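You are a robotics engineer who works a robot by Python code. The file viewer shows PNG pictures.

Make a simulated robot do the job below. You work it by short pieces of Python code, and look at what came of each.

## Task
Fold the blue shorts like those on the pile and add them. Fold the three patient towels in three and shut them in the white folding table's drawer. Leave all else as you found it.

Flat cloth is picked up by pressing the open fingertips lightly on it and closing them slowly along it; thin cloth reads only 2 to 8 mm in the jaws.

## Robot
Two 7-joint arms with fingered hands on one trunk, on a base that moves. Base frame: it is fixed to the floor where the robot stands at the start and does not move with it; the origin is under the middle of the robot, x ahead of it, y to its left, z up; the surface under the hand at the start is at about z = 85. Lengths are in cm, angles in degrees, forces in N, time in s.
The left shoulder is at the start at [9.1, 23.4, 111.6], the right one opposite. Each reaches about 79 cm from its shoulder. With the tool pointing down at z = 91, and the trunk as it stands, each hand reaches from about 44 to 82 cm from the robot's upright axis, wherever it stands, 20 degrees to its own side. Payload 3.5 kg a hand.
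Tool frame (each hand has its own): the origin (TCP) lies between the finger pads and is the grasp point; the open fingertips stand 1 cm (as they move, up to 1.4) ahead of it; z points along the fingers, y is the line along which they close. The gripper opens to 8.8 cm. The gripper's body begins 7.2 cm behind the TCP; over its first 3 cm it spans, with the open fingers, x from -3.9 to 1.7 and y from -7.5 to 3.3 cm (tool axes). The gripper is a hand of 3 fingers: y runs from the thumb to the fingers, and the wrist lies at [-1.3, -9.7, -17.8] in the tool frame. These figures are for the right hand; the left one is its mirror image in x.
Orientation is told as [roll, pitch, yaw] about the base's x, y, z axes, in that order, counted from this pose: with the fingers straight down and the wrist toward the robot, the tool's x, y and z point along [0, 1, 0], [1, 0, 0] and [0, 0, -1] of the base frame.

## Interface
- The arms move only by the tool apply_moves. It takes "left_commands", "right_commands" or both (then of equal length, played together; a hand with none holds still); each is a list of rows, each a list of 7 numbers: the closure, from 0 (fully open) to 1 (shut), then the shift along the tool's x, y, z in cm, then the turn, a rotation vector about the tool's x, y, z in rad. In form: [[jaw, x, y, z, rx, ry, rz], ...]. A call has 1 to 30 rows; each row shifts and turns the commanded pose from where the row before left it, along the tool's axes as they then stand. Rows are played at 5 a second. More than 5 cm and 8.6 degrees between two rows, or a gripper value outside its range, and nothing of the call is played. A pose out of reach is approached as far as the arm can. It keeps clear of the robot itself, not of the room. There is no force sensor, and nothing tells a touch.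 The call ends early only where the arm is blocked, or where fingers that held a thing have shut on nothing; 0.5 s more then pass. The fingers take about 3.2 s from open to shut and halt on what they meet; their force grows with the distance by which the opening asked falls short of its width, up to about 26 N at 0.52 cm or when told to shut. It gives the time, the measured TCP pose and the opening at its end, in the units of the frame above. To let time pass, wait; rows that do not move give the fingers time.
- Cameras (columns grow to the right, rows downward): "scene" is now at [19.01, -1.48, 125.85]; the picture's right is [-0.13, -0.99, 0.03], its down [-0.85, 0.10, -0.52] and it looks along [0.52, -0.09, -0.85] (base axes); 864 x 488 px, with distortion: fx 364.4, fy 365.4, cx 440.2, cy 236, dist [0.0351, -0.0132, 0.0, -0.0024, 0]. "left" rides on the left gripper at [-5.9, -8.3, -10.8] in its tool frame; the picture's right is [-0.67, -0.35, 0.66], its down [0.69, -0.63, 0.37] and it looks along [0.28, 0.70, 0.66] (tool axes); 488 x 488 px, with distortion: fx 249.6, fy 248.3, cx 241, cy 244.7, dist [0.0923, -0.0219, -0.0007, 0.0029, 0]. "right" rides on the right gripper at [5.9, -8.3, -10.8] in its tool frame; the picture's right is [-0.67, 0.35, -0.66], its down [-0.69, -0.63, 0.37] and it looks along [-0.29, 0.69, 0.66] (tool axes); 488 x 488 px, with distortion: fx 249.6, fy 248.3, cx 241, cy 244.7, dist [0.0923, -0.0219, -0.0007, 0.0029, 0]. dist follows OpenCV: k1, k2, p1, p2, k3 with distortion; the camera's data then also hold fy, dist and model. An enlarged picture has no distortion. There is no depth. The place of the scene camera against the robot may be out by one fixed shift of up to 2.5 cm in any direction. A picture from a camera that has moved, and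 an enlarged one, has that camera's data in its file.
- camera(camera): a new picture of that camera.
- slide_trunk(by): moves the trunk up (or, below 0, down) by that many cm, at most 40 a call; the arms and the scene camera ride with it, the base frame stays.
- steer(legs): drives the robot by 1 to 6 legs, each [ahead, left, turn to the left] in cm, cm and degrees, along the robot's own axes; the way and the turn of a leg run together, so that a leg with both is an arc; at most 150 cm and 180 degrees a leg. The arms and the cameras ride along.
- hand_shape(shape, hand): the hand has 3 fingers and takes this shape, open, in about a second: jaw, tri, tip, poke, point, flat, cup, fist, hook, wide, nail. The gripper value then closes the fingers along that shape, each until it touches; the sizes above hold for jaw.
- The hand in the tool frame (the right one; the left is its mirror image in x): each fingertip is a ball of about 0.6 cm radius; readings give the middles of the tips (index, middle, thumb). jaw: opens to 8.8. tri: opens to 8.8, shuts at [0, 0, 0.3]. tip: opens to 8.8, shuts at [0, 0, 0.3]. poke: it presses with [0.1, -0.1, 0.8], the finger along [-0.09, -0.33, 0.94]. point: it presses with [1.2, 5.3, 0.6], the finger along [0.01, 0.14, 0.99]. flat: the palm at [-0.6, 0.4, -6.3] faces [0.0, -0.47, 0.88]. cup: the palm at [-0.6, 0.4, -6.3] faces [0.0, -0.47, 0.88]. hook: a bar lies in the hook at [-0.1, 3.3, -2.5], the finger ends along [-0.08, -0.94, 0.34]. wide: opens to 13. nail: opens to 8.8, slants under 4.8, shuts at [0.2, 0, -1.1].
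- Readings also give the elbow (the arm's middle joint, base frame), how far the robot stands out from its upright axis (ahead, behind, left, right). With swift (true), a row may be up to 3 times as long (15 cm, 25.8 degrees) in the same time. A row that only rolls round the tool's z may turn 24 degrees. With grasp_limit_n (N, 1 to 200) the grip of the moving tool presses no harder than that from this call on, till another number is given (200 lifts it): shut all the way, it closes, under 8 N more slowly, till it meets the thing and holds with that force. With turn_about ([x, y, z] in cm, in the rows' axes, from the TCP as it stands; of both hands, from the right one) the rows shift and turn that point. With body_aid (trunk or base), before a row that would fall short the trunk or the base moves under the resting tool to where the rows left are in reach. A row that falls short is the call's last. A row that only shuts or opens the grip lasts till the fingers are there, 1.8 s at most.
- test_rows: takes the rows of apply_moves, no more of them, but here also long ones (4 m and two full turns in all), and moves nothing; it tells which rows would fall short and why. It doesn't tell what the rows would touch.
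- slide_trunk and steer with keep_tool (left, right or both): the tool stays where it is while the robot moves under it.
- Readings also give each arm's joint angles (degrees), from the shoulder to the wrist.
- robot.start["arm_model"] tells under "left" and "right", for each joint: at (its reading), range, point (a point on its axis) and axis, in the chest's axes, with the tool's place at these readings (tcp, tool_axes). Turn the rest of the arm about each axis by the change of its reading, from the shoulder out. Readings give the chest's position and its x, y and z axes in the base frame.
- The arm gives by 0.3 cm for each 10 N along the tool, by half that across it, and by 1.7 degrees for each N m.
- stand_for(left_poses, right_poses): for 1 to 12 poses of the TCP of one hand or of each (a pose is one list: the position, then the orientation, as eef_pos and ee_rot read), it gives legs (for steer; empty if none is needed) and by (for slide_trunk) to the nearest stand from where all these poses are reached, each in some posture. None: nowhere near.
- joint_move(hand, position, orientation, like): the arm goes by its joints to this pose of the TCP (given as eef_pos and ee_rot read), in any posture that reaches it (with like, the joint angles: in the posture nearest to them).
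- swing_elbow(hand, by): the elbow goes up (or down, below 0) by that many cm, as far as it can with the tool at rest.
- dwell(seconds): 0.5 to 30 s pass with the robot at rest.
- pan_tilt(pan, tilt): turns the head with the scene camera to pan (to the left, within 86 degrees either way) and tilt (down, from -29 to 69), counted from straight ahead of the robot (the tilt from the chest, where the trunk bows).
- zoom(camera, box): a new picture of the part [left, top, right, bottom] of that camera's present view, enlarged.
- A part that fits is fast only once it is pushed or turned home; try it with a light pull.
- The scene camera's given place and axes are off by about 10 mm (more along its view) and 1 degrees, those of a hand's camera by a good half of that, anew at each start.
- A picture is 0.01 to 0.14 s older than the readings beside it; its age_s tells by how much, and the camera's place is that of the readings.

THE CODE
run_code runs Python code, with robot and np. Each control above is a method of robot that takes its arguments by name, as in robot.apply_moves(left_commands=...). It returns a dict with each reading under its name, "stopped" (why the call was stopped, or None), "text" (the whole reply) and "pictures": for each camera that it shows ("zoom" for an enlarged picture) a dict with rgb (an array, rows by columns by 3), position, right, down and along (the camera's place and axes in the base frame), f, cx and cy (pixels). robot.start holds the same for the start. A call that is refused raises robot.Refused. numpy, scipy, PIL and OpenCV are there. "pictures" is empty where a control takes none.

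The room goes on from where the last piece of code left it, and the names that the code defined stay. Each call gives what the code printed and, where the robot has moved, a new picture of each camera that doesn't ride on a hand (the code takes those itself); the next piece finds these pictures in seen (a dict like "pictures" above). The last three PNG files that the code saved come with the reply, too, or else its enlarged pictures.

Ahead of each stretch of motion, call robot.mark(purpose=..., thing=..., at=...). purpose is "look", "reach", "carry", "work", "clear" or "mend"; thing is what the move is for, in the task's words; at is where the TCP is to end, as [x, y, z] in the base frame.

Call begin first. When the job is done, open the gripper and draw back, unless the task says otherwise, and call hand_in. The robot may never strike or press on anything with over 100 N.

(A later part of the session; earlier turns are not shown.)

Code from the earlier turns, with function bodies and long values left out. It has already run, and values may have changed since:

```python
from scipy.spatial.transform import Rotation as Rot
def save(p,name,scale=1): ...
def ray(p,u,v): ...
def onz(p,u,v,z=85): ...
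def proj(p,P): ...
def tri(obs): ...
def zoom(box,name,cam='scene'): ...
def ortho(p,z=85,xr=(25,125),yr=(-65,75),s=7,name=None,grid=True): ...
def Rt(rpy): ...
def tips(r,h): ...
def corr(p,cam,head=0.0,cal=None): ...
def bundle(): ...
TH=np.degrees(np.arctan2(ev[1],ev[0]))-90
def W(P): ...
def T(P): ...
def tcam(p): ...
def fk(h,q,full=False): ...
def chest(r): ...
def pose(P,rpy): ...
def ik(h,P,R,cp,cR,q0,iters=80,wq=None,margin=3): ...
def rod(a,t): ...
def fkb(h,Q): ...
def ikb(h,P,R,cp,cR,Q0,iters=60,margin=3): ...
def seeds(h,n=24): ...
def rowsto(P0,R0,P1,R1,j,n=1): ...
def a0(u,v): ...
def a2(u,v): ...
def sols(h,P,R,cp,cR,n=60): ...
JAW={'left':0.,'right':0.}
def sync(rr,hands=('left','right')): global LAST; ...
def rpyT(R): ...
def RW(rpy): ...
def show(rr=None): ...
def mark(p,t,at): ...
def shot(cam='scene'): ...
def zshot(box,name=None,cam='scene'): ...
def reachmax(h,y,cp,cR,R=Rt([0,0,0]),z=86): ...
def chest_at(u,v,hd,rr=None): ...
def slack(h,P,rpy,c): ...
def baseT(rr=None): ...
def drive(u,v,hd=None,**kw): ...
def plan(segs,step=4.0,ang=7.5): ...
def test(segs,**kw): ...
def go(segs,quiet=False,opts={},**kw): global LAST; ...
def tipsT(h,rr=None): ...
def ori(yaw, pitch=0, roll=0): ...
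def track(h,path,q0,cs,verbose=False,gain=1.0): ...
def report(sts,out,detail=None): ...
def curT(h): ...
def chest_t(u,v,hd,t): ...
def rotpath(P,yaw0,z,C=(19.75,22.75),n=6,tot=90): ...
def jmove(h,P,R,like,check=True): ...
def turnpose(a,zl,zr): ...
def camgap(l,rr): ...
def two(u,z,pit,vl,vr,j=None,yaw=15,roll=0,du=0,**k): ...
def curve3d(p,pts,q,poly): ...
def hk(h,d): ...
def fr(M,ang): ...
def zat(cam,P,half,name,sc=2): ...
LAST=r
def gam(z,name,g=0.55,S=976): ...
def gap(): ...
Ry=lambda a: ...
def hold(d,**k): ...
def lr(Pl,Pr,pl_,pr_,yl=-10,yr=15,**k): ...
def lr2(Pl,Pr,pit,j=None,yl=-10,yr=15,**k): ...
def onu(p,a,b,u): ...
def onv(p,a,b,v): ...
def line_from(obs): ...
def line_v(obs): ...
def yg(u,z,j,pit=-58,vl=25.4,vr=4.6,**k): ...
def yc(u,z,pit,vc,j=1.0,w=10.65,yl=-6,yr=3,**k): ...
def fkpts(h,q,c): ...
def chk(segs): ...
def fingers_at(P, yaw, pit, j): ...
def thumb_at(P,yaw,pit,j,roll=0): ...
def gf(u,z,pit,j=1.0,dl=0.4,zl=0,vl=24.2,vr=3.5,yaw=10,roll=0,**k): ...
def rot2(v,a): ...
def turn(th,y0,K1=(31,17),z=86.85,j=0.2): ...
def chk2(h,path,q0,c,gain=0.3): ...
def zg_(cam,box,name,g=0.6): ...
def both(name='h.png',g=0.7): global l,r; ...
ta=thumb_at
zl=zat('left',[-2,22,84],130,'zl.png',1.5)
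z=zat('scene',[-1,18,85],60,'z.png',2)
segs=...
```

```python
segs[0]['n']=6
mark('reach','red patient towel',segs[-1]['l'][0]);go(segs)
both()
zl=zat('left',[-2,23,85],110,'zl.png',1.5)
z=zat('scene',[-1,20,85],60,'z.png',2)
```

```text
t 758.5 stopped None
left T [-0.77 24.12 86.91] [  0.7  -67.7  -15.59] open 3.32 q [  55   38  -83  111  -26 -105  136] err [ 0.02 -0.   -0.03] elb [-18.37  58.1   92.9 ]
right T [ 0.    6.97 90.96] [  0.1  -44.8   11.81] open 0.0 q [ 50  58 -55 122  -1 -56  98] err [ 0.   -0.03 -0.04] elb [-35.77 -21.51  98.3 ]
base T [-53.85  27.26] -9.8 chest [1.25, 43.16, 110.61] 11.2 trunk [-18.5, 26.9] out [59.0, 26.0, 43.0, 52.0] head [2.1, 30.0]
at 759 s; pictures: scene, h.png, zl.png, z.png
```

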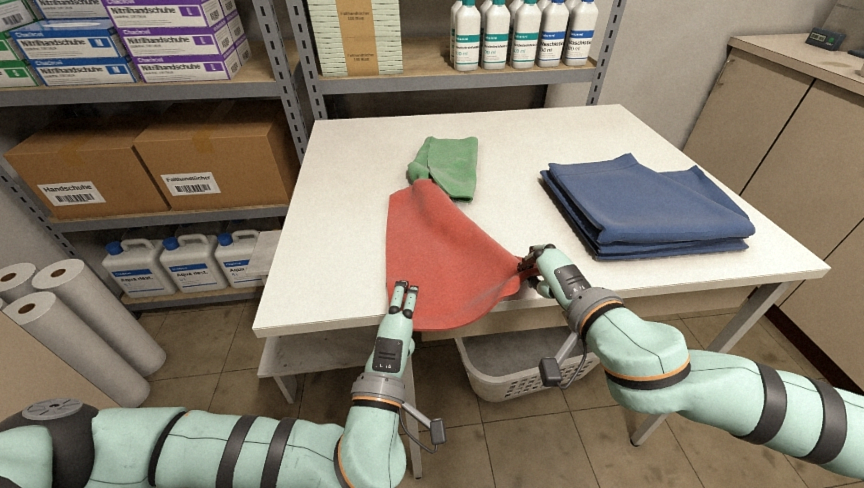

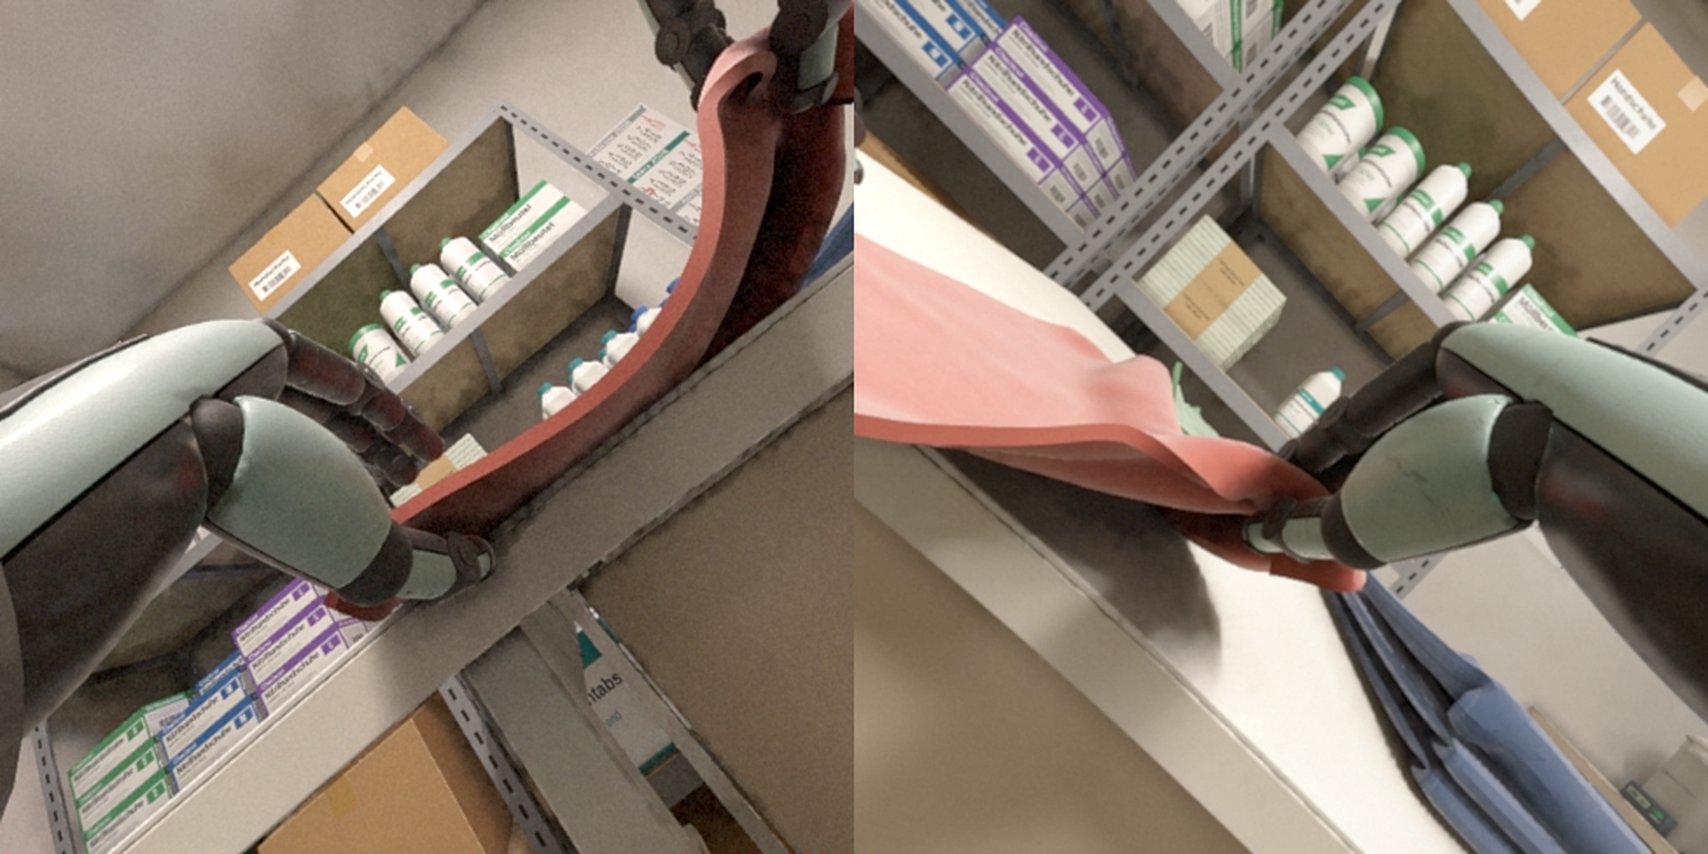

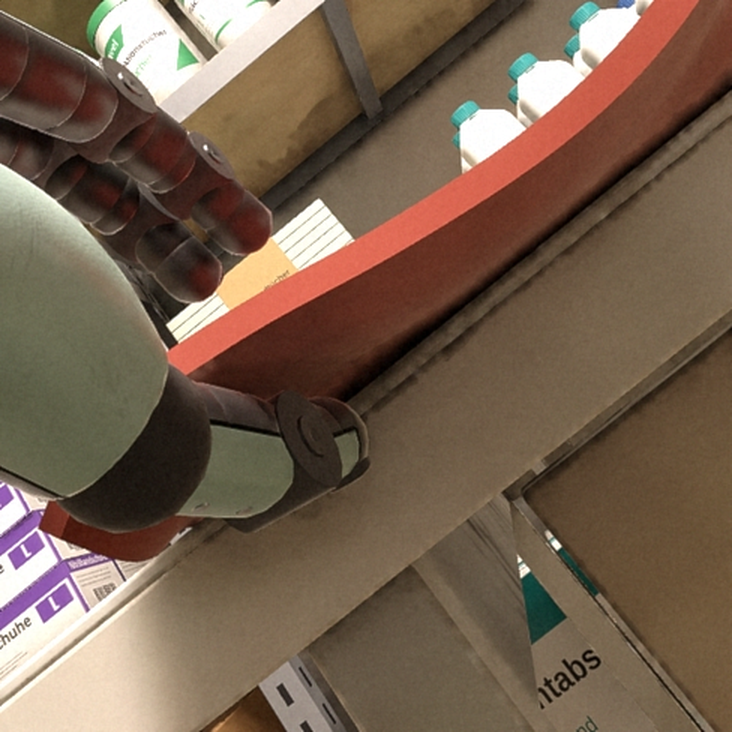

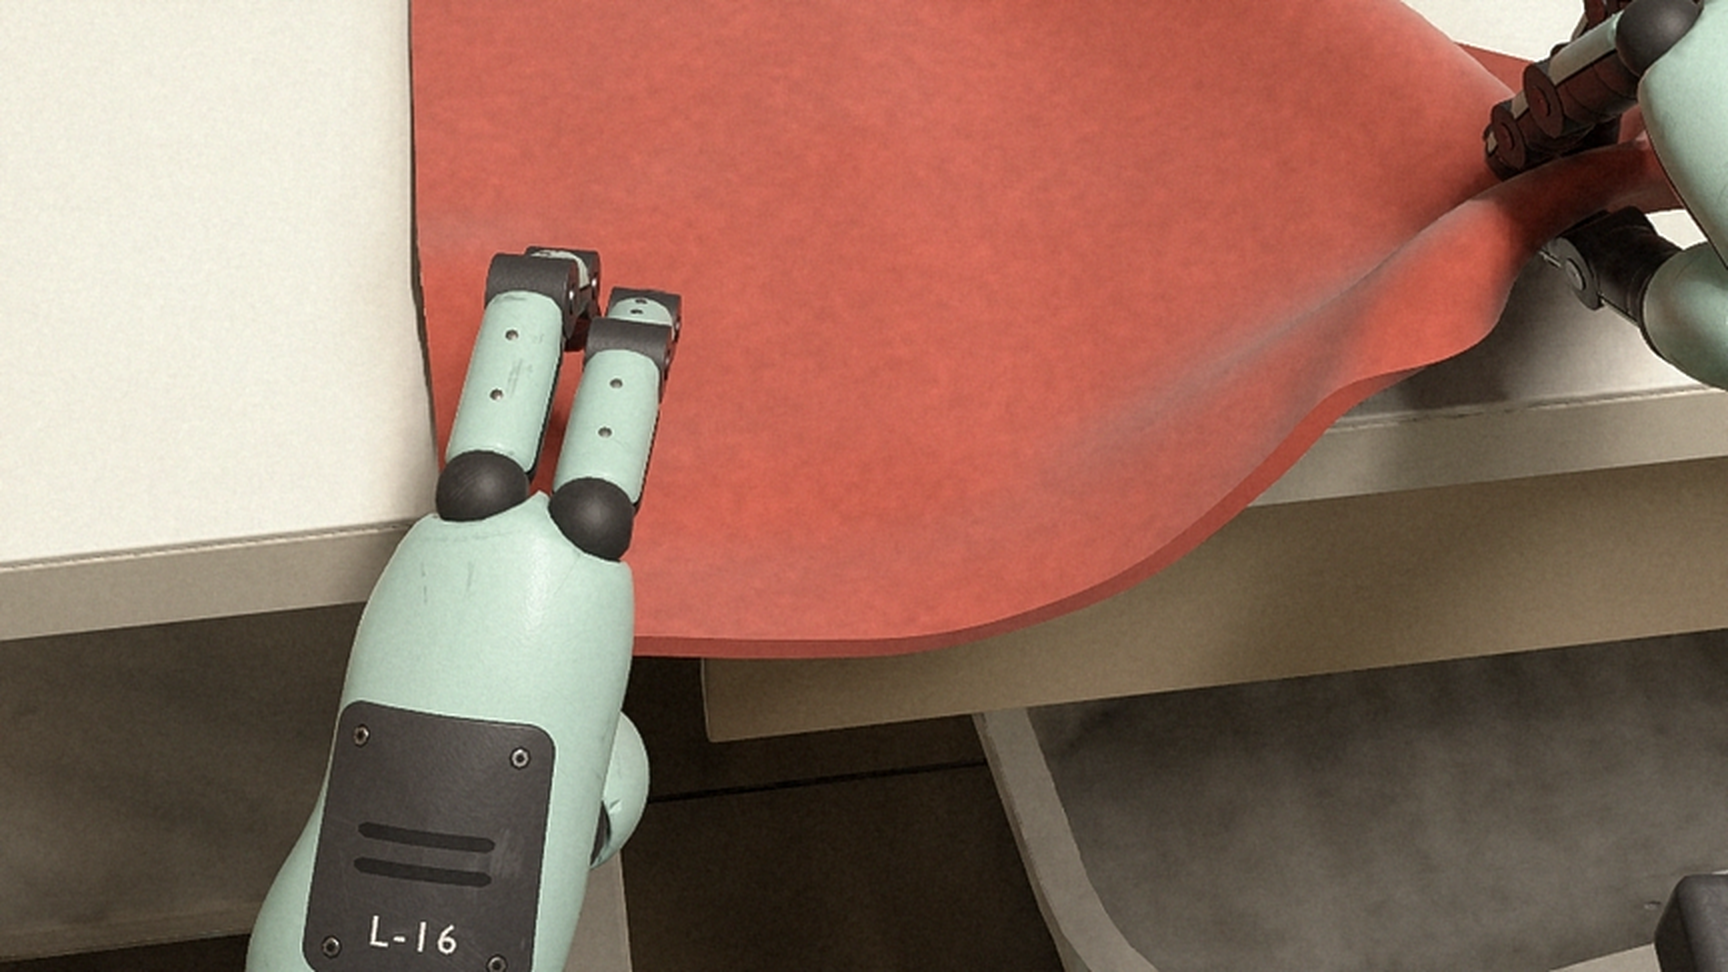

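```python
segs=[dict(l=ta([-1.6,24.7,85.2],-15,-68,0.8),n=4),dict(l=ta([-1.6,24.7,85.5],-15,-68,1.0),n=4),dict(l=ta([-1.6,24.7,85.5],-15,-68,1.0),n=3)]
mark('reach','red patient towel',segs[-1]['l'][0]);go(segs,opts=dict(grasp_limit_n=14))
both()
zl=zat('left',[-2,23,86],110,'zl.png',1.5)
```

```text
t 761.1 stopped None
left T [-1.44 24.62 86.2 ] [  0.7  -67.8  -15.59] open 0.0 q [  54   39  -83  111  -27 -105  137] err [ 0.08 -0.06 -0.02] elb [-18.93  58.56  92.4 ]
right T [ 0.01  6.95 90.96] [  0.1  -44.8   11.71] open 0.0 q [ 50  58 -55 122  -1 -56  98] err [ 0.01 -0.05 -0.04] elb [-35.77 -21.51  98.3 ]
base T [-53.85  27.26] -9.8 chest [1.24, 43.14, 110.61] 11.2 trunk [-18.5, 26.9] out [59.0, 26.0, 43.0, 52.0] head [2.1, 30.0]
at 761 s; pictures: scene, h.png, zl.png
```

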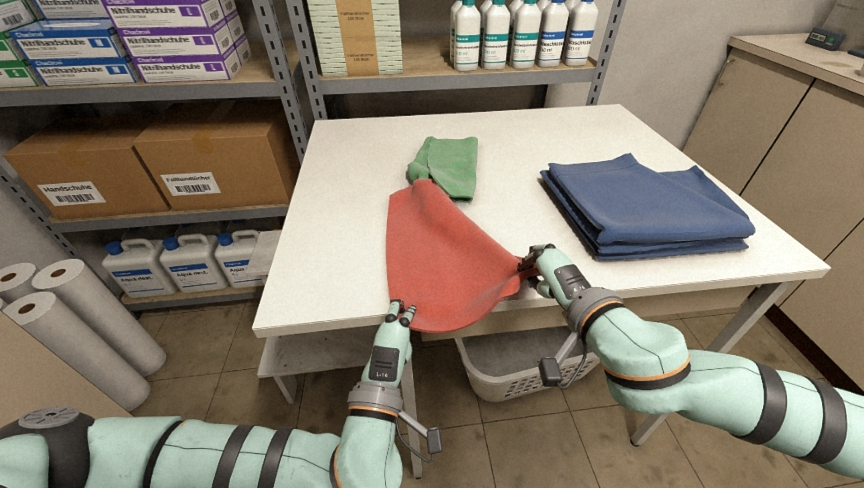

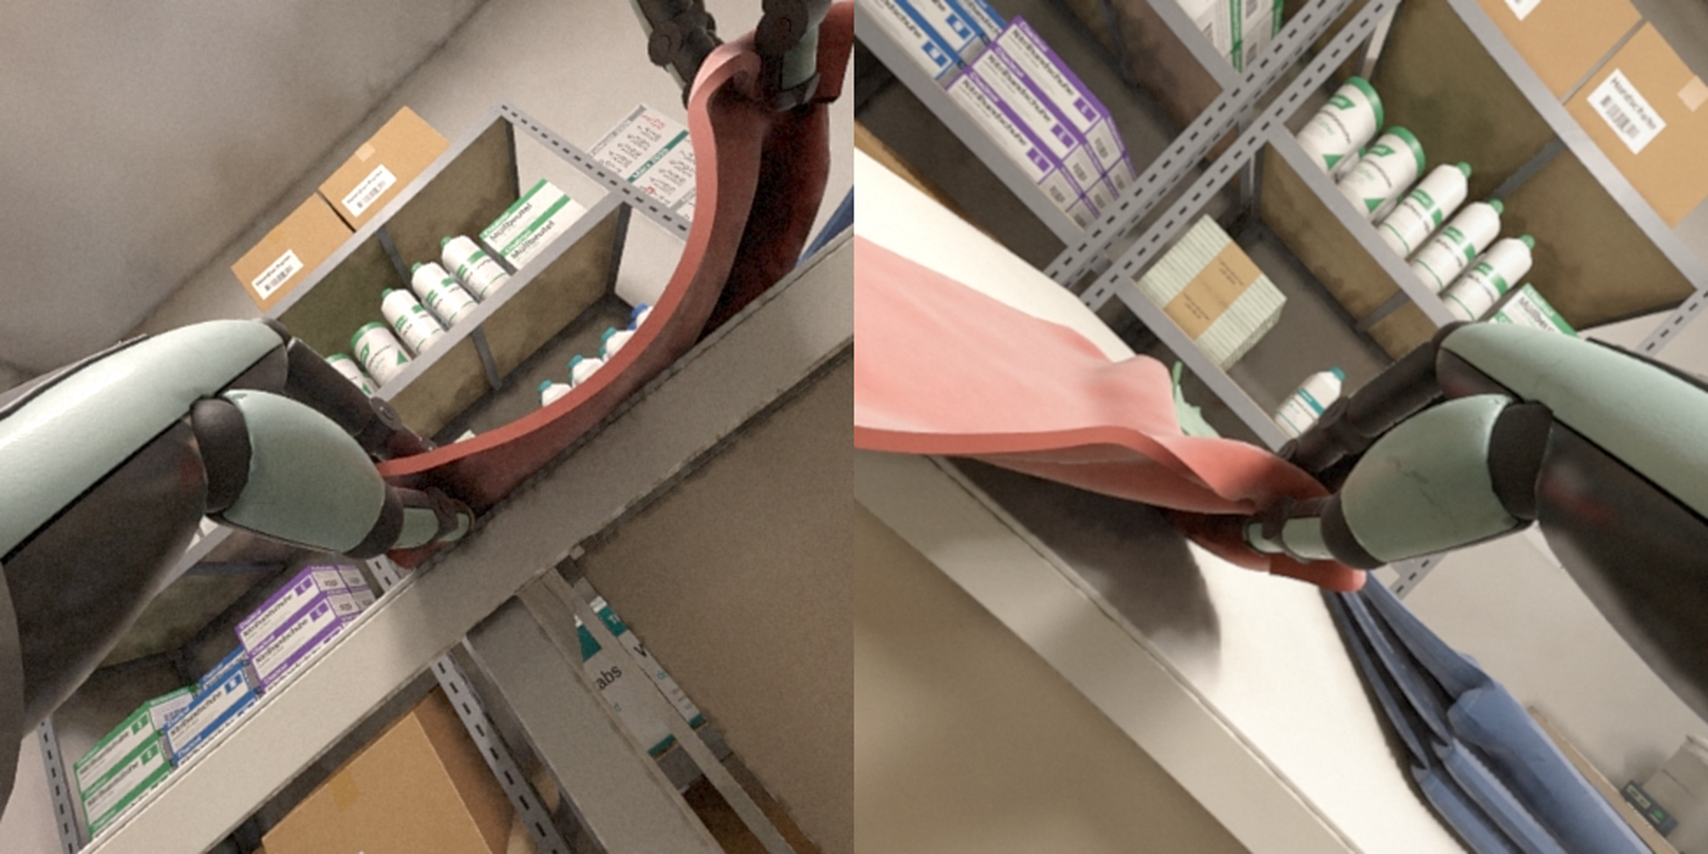

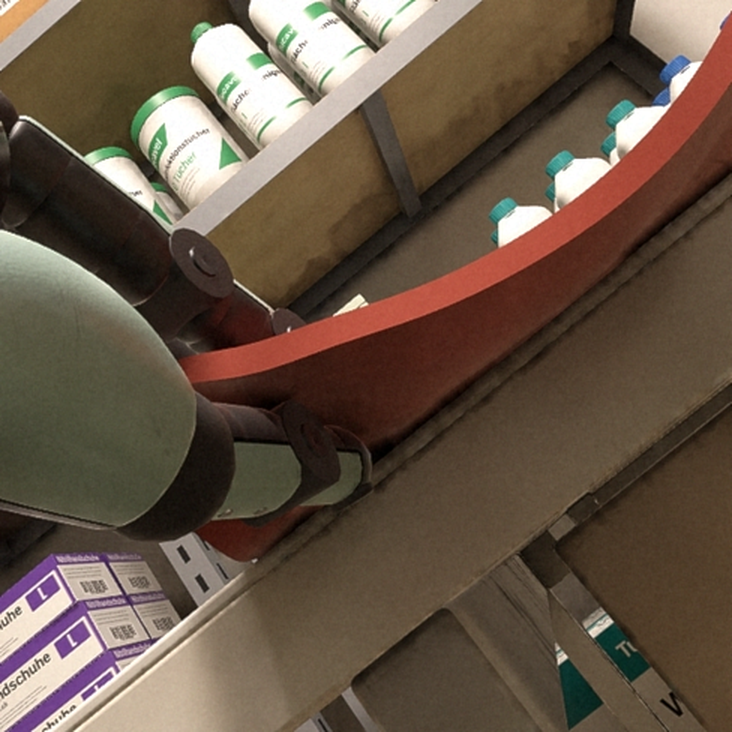

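```python
print({h:[j['range'] for j in robot.start['arm_model'][h]['joints']] if 'joints' in robot.start['arm_model'][h] else robot.start['arm_model'][h].keys() for h in('left','right')})
zs=zshot([370,110,560,330]);ortho(zs,86.5,(-8,62),(-8,42),14,'o.png')
```

```text
{'left': dict_keys(['at', 'range', 'point', 'axis', 'slides', 'tcp', 'tool_axes']), 'right': dict_keys(['at', 'range', 'point', 'axis', 'slides', 'tcp', 'tool_axes'])}
at 761 s; pictures: o.png
```

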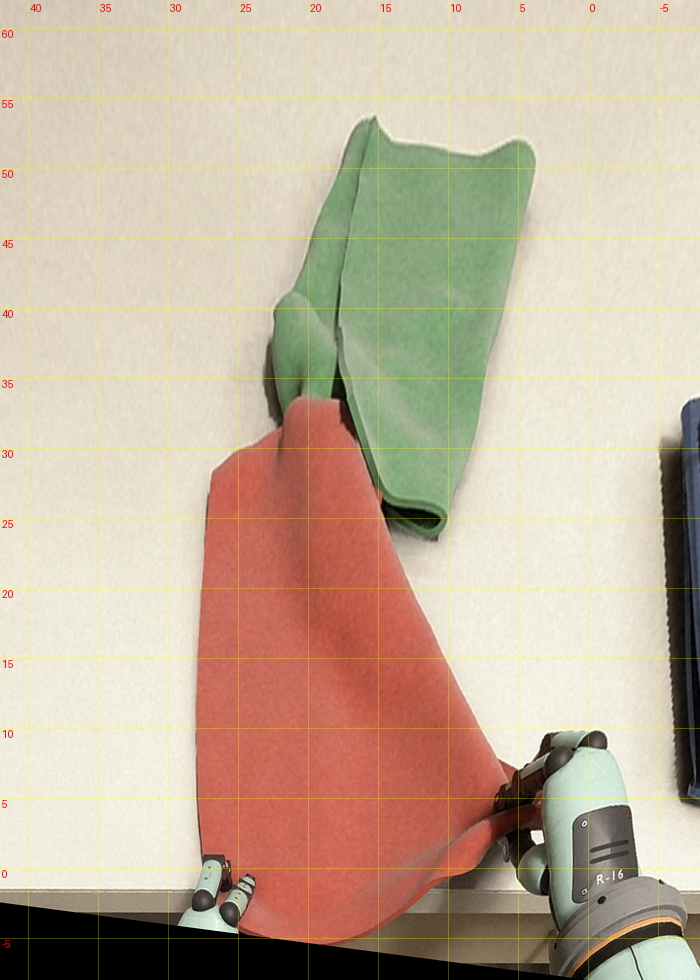

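```python
print(robot.start['arm_model']['left']['range'])
x=LAST['robot x, y, heading'];c0=chest(LAST)
Rb=Rot.from_euler('z',x[2],degrees=True).as_matrix();relp=Rb.T@(c0[0]-np.array([x[0],x[1],0]));relR=Rb.T@c0[1];print(relp)
def vchest(u,v,hd,dz=0):
    Rb=Rot.from_euler('z',hd+TH,degrees=True).as_matrix();b=W([u,v,0]);b[2]=0
    return (b+Rb@(relp+[0,0,dz]),Rb@relR)
K=np.array([30.5,20.5]);a=-15
ea=np.array([np.cos(np.radians(a)),np.sin(np.radians(a)),0]);en=np.array([-ea[1],ea[0],0])
def zz(n,z,pit,yl=50,yr=70,dz=2,sl=0.5,w=20,j=1.0,**k):
    b=np.array([K[0],K[1],0])
    return dict(l=(b+ea*sl+en*n+[0,0,z],ori(yl,pit),j),r=(b+ea*(sl+w)+en*n+[0,0,z+dz],ori(yr,pit),j),**k)
cands=[(u,v,hd) for u in(-27,-32) for v in(-30,-20,-10,0,10) for hd in(0,15,30,45)]
for yl,yr in((35,60),(50,70)):
  print('yaws',yl,yr)
  path=[zz(0,121,-45,yl,yr),zz(-13,108,-45,yl,yr),zz(6,101,-45,yl,yr),zz(-10,90,-35,yl,yr,0),zz(-16,92,-35,yl,yr,0)]
  res={}
  for h in('left','right'):
    q0=[60,40,-55,90,0,-60,98] 
    cs=[vchest(*c) for c in cands]
    pp=[(s[h[0]][0],s[h[0]][1]) for s in path]
    out=track(h,[pp[0]]*3+pp,q0,cs,gain=0.3)[3:]
    res[h]=(np.max([o[0] for o in out],0),np.min([o[1] for o in out],0),np.min([o[3][:,2] for o in out],0))
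  for i,c in enumerate(cands):
    if res['left'][0][i]<1.5 and res['right'][0][i]<1.5: print(c,[np.round([res[h][k][i] for k in range(3)],1).tolist() for h in res])
```

```text
[[-66.0, 170.0], [-23.0, 147.0], [-147.0, 147.0], [2.0, 144.0], [-164.0, 164.0], [-164.0, 164.0], [-172.0, 172.0]]
[  3.16   0.06 110.61]
yaws 35 60
(-27, -20, 45) [[0.0, 19.9, 98.8], [0.0, 28.0, 104.9]]
(-27, -10, 30) [[0.0, 19.9, 95.2], [0.0, 21.1, 103.8]]
(-27, -10, 45) [[0.0, 6.2, 100.4], [0.1, 22.4, 107.3]]
(-27, 0, 30) [[0.0, 3.9, 97.0], [0.0, 21.4, 102.9]]
yaws 50 70
at 761 s; pictures: none, as the robot has not moved
```

```python
def zz(n,z,pit,yl=50,yr=70,dz=2,sl=0.5,w=20,j=1.0,rl=0,rr=0,**k):
    b=np.array([K[0],K[1],0]);ea=np.array([np.cos(np.radians(a)),np.sin(np.radians(a)),0]);en=np.array([-ea[1],ea[0],0])
    return dict(l=(b+ea*sl+en*n+[0,0,z],ori(yl,pit,rl),j),r=(b+ea*(sl+w)+en*n+[0,0,z+dz],ori(yr,pit,rr),j),**k)
print(np.round(ori(75,0,30),2))
cands=[(u,v,hd) for u in(-28,-34) for v in(-30,-20,-10,0,10) for hd in(0,15,30,45)]
for K,a in((np.array([30.5,20.5]),-15),(np.array([21,25.]),-8)):
 for yl,yr,rl,rr_ in((45,65,0,0),(55,65,25,0),(55,65,-25,0),(35,55,0,0)):
  print('K',K,'yaws',yl,yr,rl)
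  kw=dict(yl=yl,yr=yr,rl=rl,rr=rr_)
  path=[zz(0,121,-45,**kw),zz(-13,108,-40,**kw),zz(6,101,-30,**kw),zz(-10,90,-30,dz=0,**kw),zz(-15,92,-30,dz=0,**kw)]
  res={}
  for h in('left','right'):
    q0=[60,40,-55,90,0,-60,98] 
    cs=[vchest(*c) for c in cands]
    pp=[(s[h[0]][0],s[h[0]][1]) for s in path]
    out=track(h,[pp[0]]*3+pp,q0,cs,gain=0.3)[3:]
    res[h]=(np.max([o[0] for o in out],0),np.min([o[1] for o in out],0),np.min([o[3][:,2] for o in out],0))
  for i,c in enumerate(cands):
    if res['left'][0][i]<1 and res['right'][0][i]<1 and min(res['left'][1][i],res['right'][1][i])>8: print('  ',c,[np.round([res[h][k][i] for k in range(3)],1).tolist() for h in res])
```

```text
[[-0.84  0.26 -0.48]
 [ 0.22  0.97  0.13]
 [ 0.5   0.   -0.87]]
K [30.5 20.5] yaws 45 65 0
K [30.5 20.5] yaws 55 65 25
K [30.5 20.5] yaws 55 65 -25
K [30.5 20.5] yaws 35 55 0
K [21. 25.] yaws 45 65 0
   (-28, -20, 45) [[0.0, 25.9, 95.5], [0.0, 18.7, 106.9]]
   (-28, -10, 30) [[0.0, 14.5, 89.6], [0.0, 27.2, 108.1]]
   (-28, -10, 45) [[0.0, 11.8, 95.4], [0.0, 38.4, 108.1]]
K [21. 25.] yaws 55 65 25
K [21. 25.] yaws 55 65 -25
   (-28, -20, 45) [[0.0, 31.4, 92.4], [0.0, 18.7, 106.9]]
   (-28, -10, 30) [[0.0, 26.2, 88.3], [0.0, 27.2, 108.1]]
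   (-28, -10, 45) [[0.0, 18.5, 92.3], [0.0, 38.4, 108.1]]
   (-28, 0, 30) [[0.0, 9.8, 88.4], [0.0, 38.8, 112.7]]
   (-34, -10, 45) [[0.0, 13.8, 96.2], [0.0, 39.0, 108.5]]
   (-34, 0, 30) [[0.0, 11.3, 92.2], [0.0, 13.4, 112.9]]
K [21. 25.] yaws 35 55 0
   (-28, -20, 45) [[0.0, 32.9, 96.4], [0.0, 31.1, 104.6]]
   (-28, -10, 30) [[0.0, 18.1, 91.4], [0.0, 38.3, 104.8]]
   (-28, -10, 45) [[0.0, 19.0, 96.0], [0.0, 33.1, 105.9]]
   (-28, 0, 15) [[0.0, 10.1, 85.1], [0.0, 37.1, 106.9]]
   (-28, 0, 30) [[0.0, 9.8, 90.7], [0.0, 37.6, 106.1]]
   (-34, -10, 45) [[0.0, 14.0, 99.6], [0.0, 47.6, 107.1]]
   (-34, 0, 30) [[0.0, 12.1, 95.4], [0.0, 46.6, 108.9]]
at 761 s; pictures: none, as the robot has not moved
```

```python
def simdrag(path,c,th,P,rho=7.9):
    # quasi-static point drag; c centre, th axis angle (deg), P world press point
    c=np.array(c,float);th=np.radians(th);R2=lambda t:np.array([[np.cos(t),-np.sin(t)],[np.sin(t),np.cos(t)]])
    rb=R2(th).T@(np.array(P,float)-c);P=np.array(P,float);out=[];mn=99
    cor=np.array([[13.5,7],[13.5,-7],[-13.5,-7],[-13.5,7]])
    for Q in path:
        Q=np.array(Q,float);n=int(np.linalg.norm(Q-P)/0.1)+1;d=(Q-P)/n
        for i in range(n):
            r=R2(th)@rb;w=(r[0]*d[1]-r[1]*d[0])/(rho**2+r@r);th+=w;P=P+d;c=P-R2(th)@rb
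            cc=c+cor@R2(th).T
            for q in cc:
                mn=min(mn,np.hypot(max(q[0]-34,0),max(q[1]+6.7,0)))
        print(Q,'axis',round(np.degrees(th)),'centre',np.round(c,1),'K',np.round(c+R2(th)@[-9,5.3],1),'corners',np.round(cc).astype(int).tolist(),'pile gap',round(mn,1))
simdrag([(43,3),(37,0),(30,1),(24,4),(19,6)],(38,13.5),-15,(47.5,8.5))
print()
simdrag([(44,5),(38,3),(31,3),(25,4),(20,6)],(38,13.5),-15,(48,11))
```

```text
[43.  3.] axis -39 centre [36.4 11.5] K [32.8 21.3] corners [[51, 8], [42, -2], [22, 15], [30, 25]] pile gap 9.4
[37.  0.] axis -62 centre [34.3 10.4] K [34.8 20.8] corners [[47, 2], [34, -5], [22, 19], [34, 26]] pile gap 1.9
[30.  1.] axis -86 centre [31.7 11.6] K [36.4 20.9] corners [[40, -1], [26, -2], [24, 25], [38, 26]] pile gap 1.9
[24.  4.] axis -109 centre [29.7 13.1] K [37.7 19.9] corners [[32, -2], [19, 3], [28, 28], [41, 24]] pile gap 1.9
[19.  6.] axis -127 centre [27.2 13. ] K [36.8 17. ] corners [[25, -2], [13, 6], [30, 28], [41, 20]] pile gap 1.9

[44.  5.] axis -40 centre [36.  11.5] K [32.5 21.3] corners [[51, 8], [42, -3], [21, 15], [30, 25]] pile gap 8.9
[38.  3.] axis -60 centre [32.7 11.9] K [32.8 22.3] corners [[46, 4], [33, -3], [20, 20], [32, 27]] pile gap 3.4
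[31.  3.] axis -83 centre [29.6 13.2] K [33.7 22.8] corners [[38, 1], [24, -1], [21, 26], [35, 27]] pile gap 3.4
[25.  4.] axis -104 centre [27.3 14. ] K [34.7 21.5] corners [[31, -1], [17, 3], [24, 29], [37, 25]] pile gap 3.4
[20.  6.] axis -123 centre [25.4 14.8] K [34.8 19.4] corners [[24, 0], [12, 7], [27, 30], [39, 22]] pile gap 3.4
at 761 s; pictures: none, as the robot has not moved
```

```python
JAW['left']=JAW['right']=1.0
segs=[dict(l=([0,27.5,95],ori(-13,-58),1.0),r=([1.5,9.5,94],ori(12,-45),1.0),n=4),
      dict(l=([8.5,31,108.5],ori(-12,-45),1.0),r=([7,16,99],ori(12,-40),1.0),n=6)]
print([round(camgap(s['l'],s['r']),1) for s in segs]);chk(segs)
if test(segs):
    mark('carry','red patient towel',segs[-1]['l'][0]);go(segs,opts=dict(grasp_limit_n=14))
both()
```

```text
[np.float64(12.5), np.float64(12.2)]
l [-1.5 24.7 86.2] e0.0 m33 elb [-19.  59.  92.] wr [-21.  31.  84.]
l [ 0.  27.5 95. ] e0.0 m15 elb [-17.  62.  97.] wr [-19.  33.  96.]
l [  8.5  31.  108.5] e0.0 m13 elb [-15.  64. 109.] wr [-10.  36. 114.]
r [-0.  7. 91.] e0.0 m22 elb [-36. -21.  98.] wr [-19.   2.  97.]
r [ 1.5  9.5 94. ] e0.0 m22 elb [-33. -20.  99.] wr [-17.   4. 100.]
r [ 7 16 99] e0.0 m26 elb [-25. -14. 103.] wr [-11.  11. 106.]
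10 rows: every row is in reach
t 764.6 stopped None
left T [  8.53  30.94 108.4 ] [  0.2  -45.1  -12.19] open 0.0 q [ 80  63 -54 123  40 -92 107] err [ 0.03 -0.06 -0.1 ] elb [-14.85  64.39 110.1 ]
right T [ 6.96 15.97 99.03] [ -0.   -40.    11.91] open 0.0 q [ 74  43 -57 110  26 -70  90] err [-0.04 -0.03  0.03] elb [-25.26 -14.13 102.6 ]
base T [-53.85  27.26] -9.8 chest [1.38, 43.15, 110.51] 11.3 trunk [-18.5, 26.9] out [64.0, 26.0, 50.0, 42.0] head [2.1, 30.0]
at 765 s; pictures: scene, h.png
```

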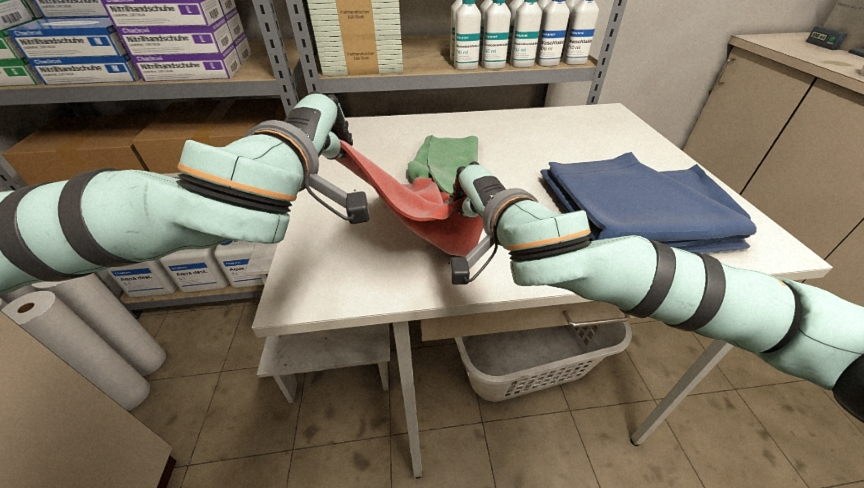

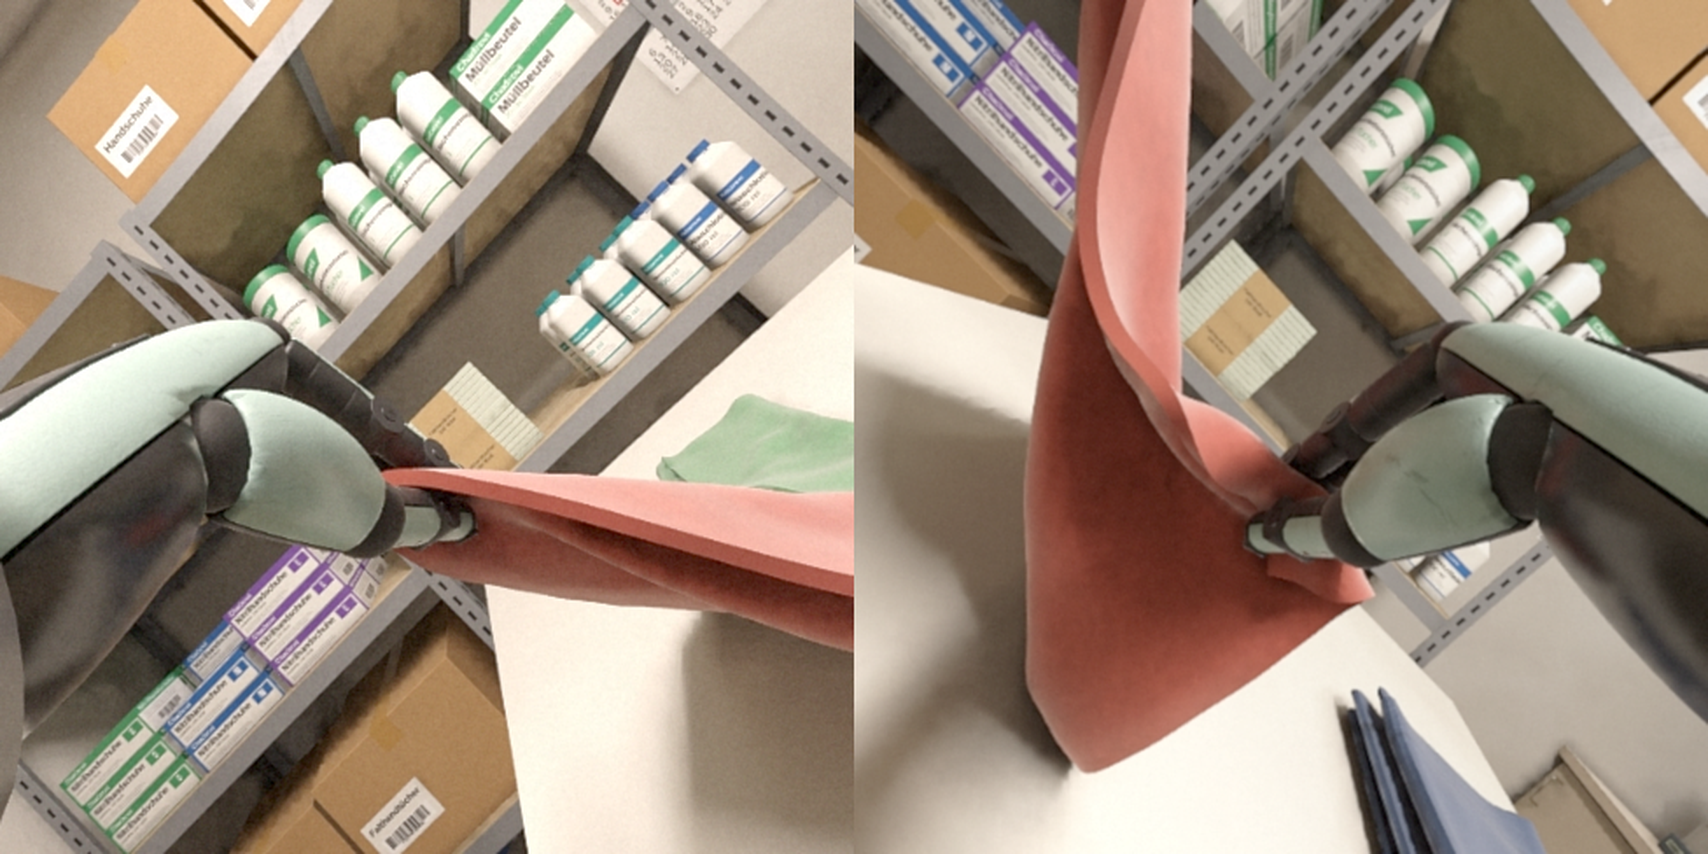

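```python
mark('carry','red patient towel',[29,22.7,108.5])
rr=drive(-33,19);JAW['left']=JAW['right']=1.0;show()
segs=[dict(l=([29,23,119],ori(-12,-45),1.0),r=([28,4.5,113],ori(12,-40),1.0),n=6)]
print([round(camgap(s['l'],s['r']),1) for s in segs]);chk(segs)
if test(segs):
    mark('carry','red patient towel',segs[-1]['l'][0]);go(segs,opts=dict(grasp_limit_n=14))
z=zat('scene',[30,15,100],130,'z.png',2)
```

```text
t 767.5 stopped None
left T [ 29.27  22.56 108.43] [  0.2  -45.2  -12.19] open 0.0 q [ 80  63 -54 123  40 -92 107] err [0. 0. 0.] elb [  5.99  55.99 110.1 ]
right T [27.69  7.6  99.07] [ -0.   -40.1   11.81] open 0.0 q [ 74  43 -57 110  26 -70  90] err [0. 0. 0.] elb [ -4.54 -22.46 102.6 ]
base T [-32.69  19.04] -10.1 chest [18.84, 29.17, 110.51] 11.3 trunk [-18.5, 27.0] out [64.0, 24.0, 50.0, 42.0] head [2.1, 30.0]
[np.float64(13.3)]
l [ 29.3  22.6 108.4] e0.0 m21 elb [  6.  56. 110.] wr [ 11.  28. 114.]
l [ 29  23 119] e0.0 m21 elb [  6.  55. 116.] wr [ 10.  28. 125.]
r [27.7  7.6 99.1] e0.0 m35 elb [ -4. -22. 103.] wr [  9.   2. 106.]
r [ 28.    4.5 113. ] e0.0 m34 elb [ -4. -24. 112.] wr [ 10.  -1. 120.]
6 rows: every row is in reach
t 769.5 stopped None
left T [ 29.02  22.96 119.  ] [  0.2  -45.1  -12.19] open 0.0 q [ 92  65 -49 119  57 -94  99] err [ 0.02 -0.04  0.  ] elb [  6.01  55.27 115.8 ]
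right T [ 28.02   4.42 113.01] [  0.1  -40.    11.81] open 0.0 q [ 88  52 -50 108  51 -72  81] err [ 0.02 -0.08  0.01] elb [ -4.43 -24.21 111.7 ]
base T [-32.7   19.05] -10.1 chest [18.78, 29.18, 110.55] 11.2 trunk [-18.5, 27.0] out [65.0, 24.0, 49.0, 44.0] head [2.1, 30.0]
at 770 s; pictures: scene, z.png
```

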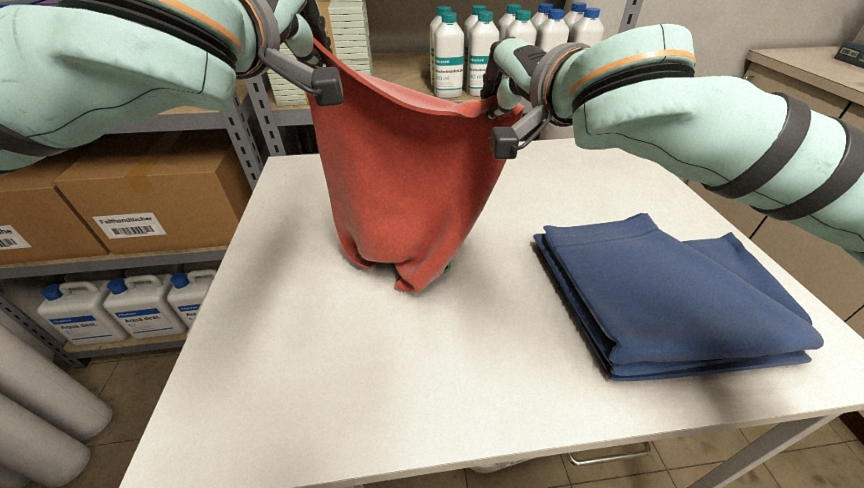

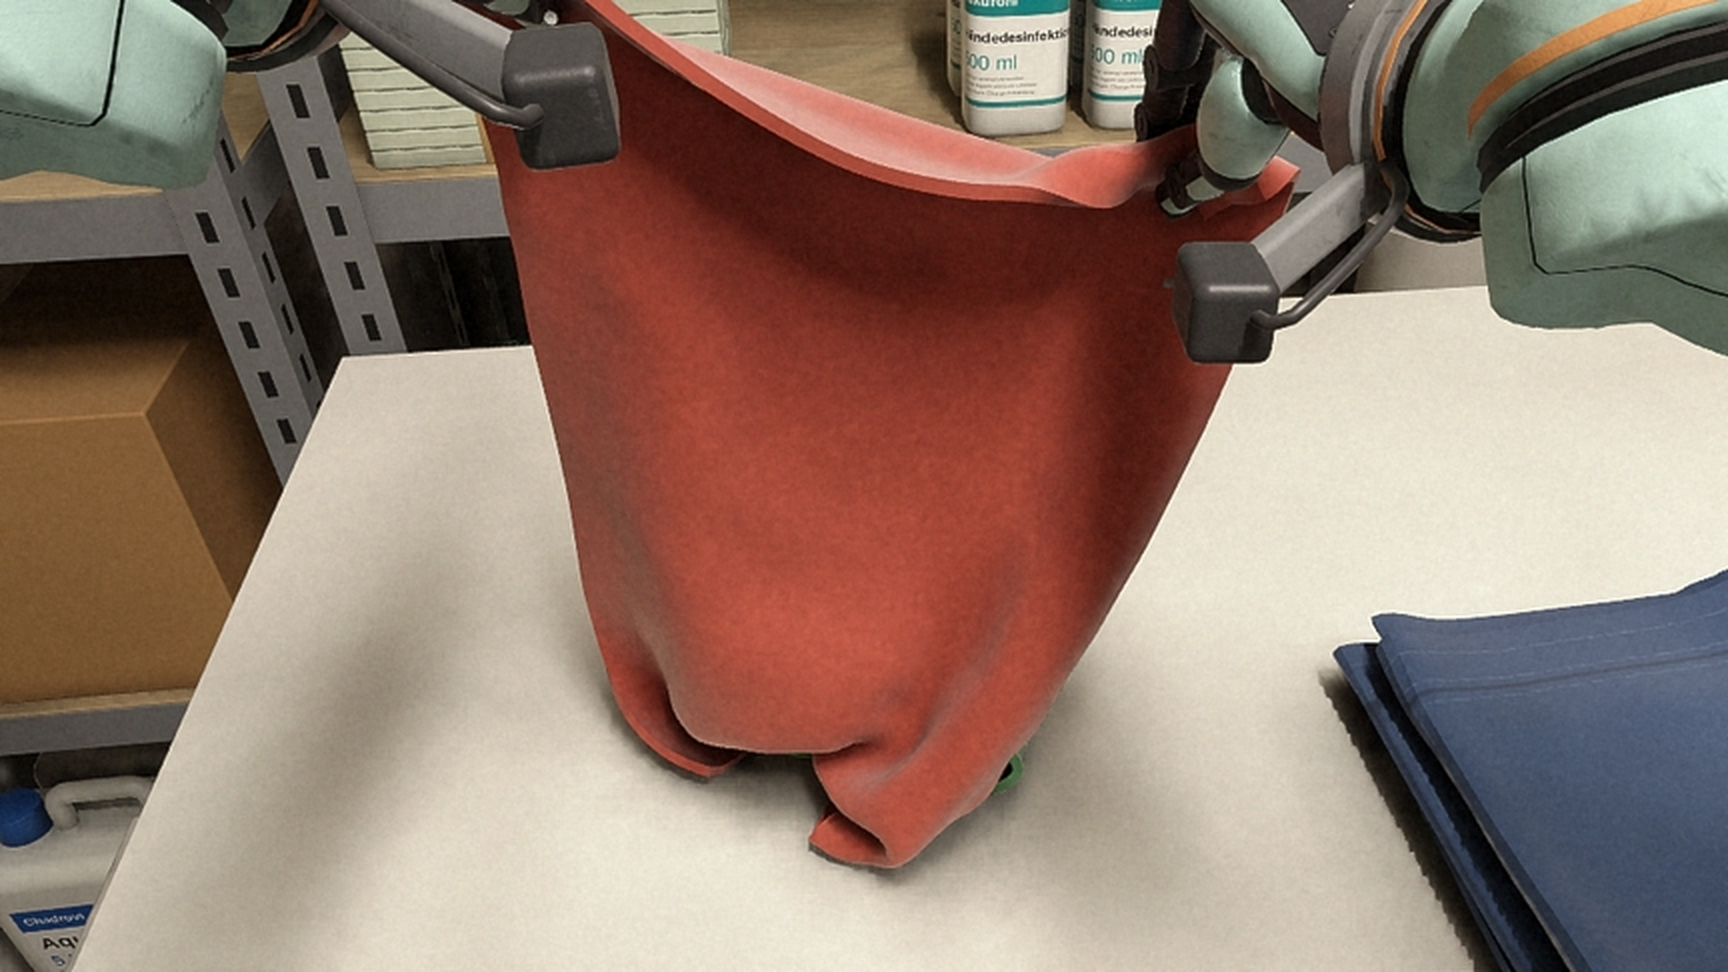

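```python
segs=[dict(l=([29,24,121.5],ori(-12,-45),1.0),r=([28.5,4,124],ori(12,-42),1.0),n=6)]
chk(segs)
if test(segs):
    mark('work','red patient towel',segs[-1]['r'][0]);go(segs,opts=dict(grasp_limit_n=14))
z=zat('scene',[30,15,92],75,'z.png',2)
```

```text
l [ 29.  23. 119.] e0.0 m26 elb [  6.  55. 116.] wr [ 10.  28. 125.]
l [ 29.   24.  121.5] e0.0 m26 elb [  6.  56. 117.] wr [ 10.  29. 127.]
r [ 28.    4.5 113. ] e0.0 m36 elb [ -4. -24. 112.] wr [ 10.  -1. 120.]
r [ 28.5   4.  124. ] e0.0 m38 elb [ -4. -23. 118.] wr [ 10.  -1. 131.]
6 rows: every row is in reach
t 775.4 stopped None
left T [ 28.99  23.92 121.54] [  0.1  -45.2  -12.09] open 0.0 q [ 94  66 -47 117  61 -94  96] err [-0.01 -0.08  0.04] elb [  5.57  55.66 117.  ]
right T [ 28.55   4.08 124.01] [  0.3  -42.    11.91] open 0.0 q [101  52 -48  99  65 -73  73] err [0.05 0.08 0.01] elb [ -4.04 -22.73 117.9 ]
base T [-32.7   19.05] -10.1 chest [18.83, 29.18, 110.49] 11.3 trunk [-18.5, 27.0] out [65.0, 24.0, 50.0, 43.0] head [2.1, 30.0]
at 776 s; pictures: scene, z.png
```

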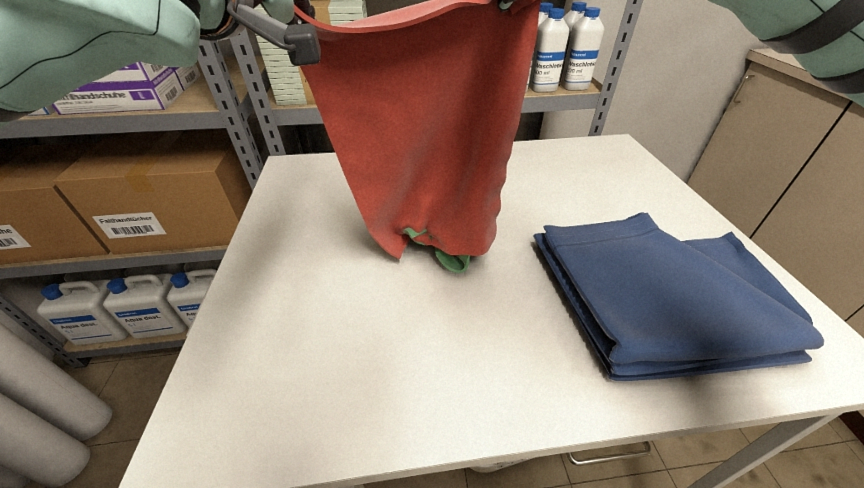

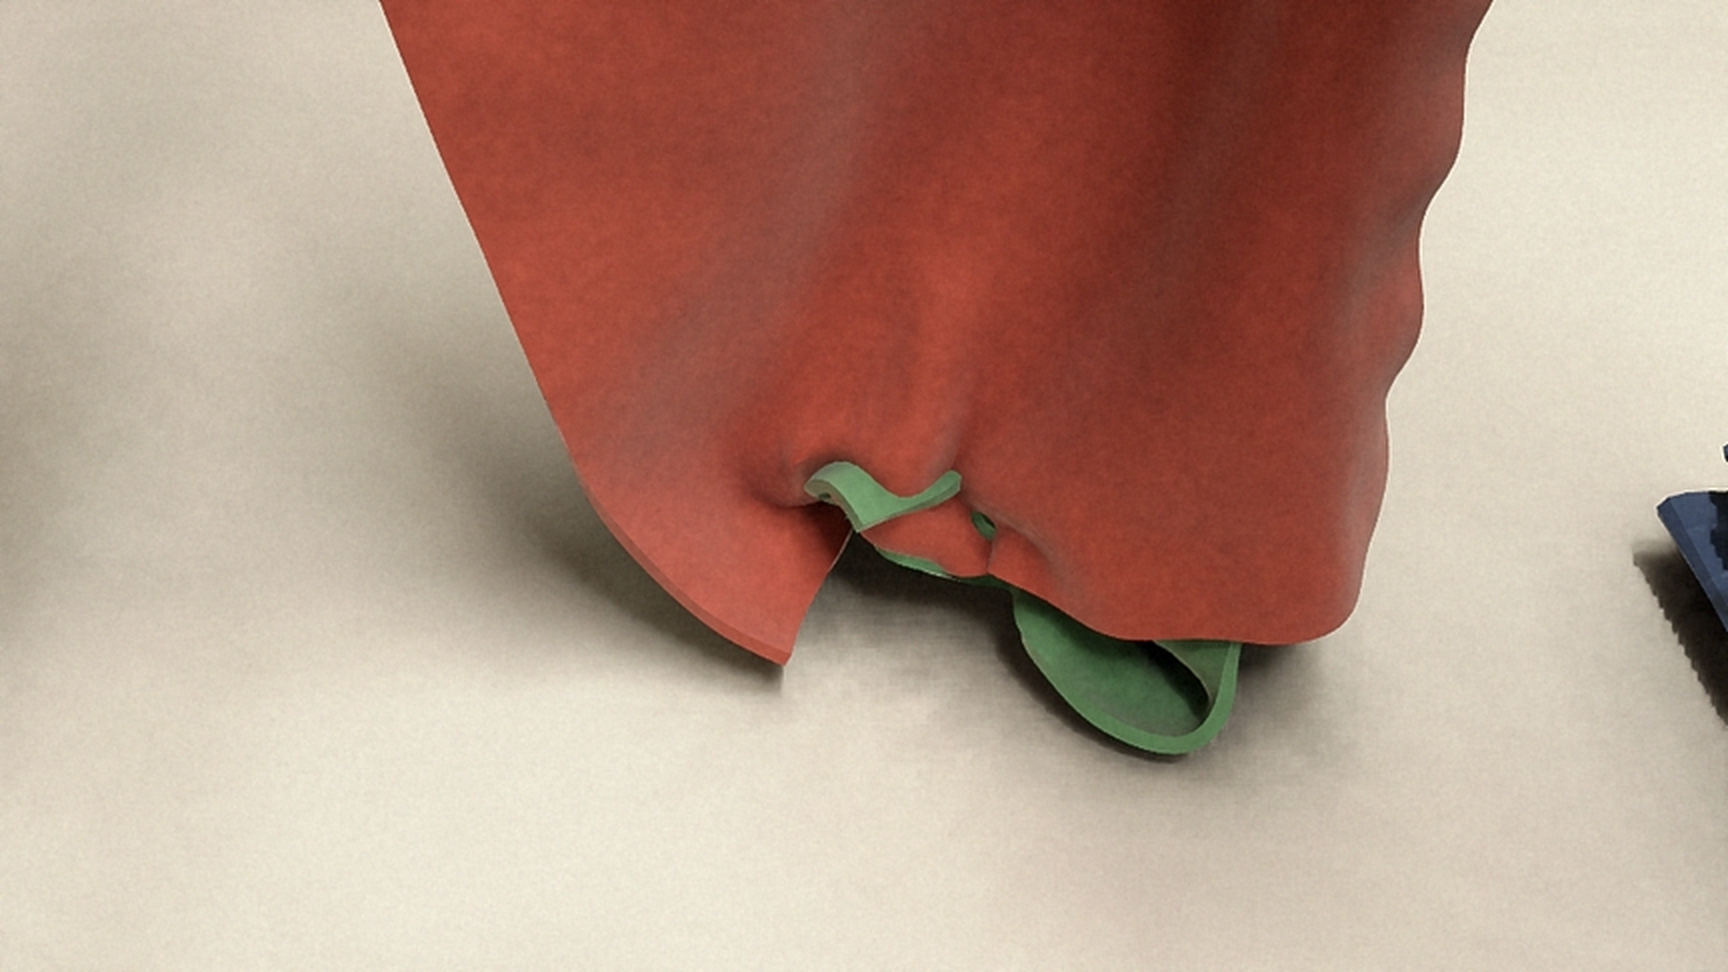

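```python
z=zat('scene',[30,17.5,89.5],42,'z.png',2)
both()
for nm,pt in dict(C4=(785,660),tip=(858,530),loop=(1170,750),c3=(1340,630)).items(): pass
p=shot('scene');print(p['position'])
```

```text
[-13.66  16.2  129.8 ]
at 777 s; pictures: z.png, h.png
```

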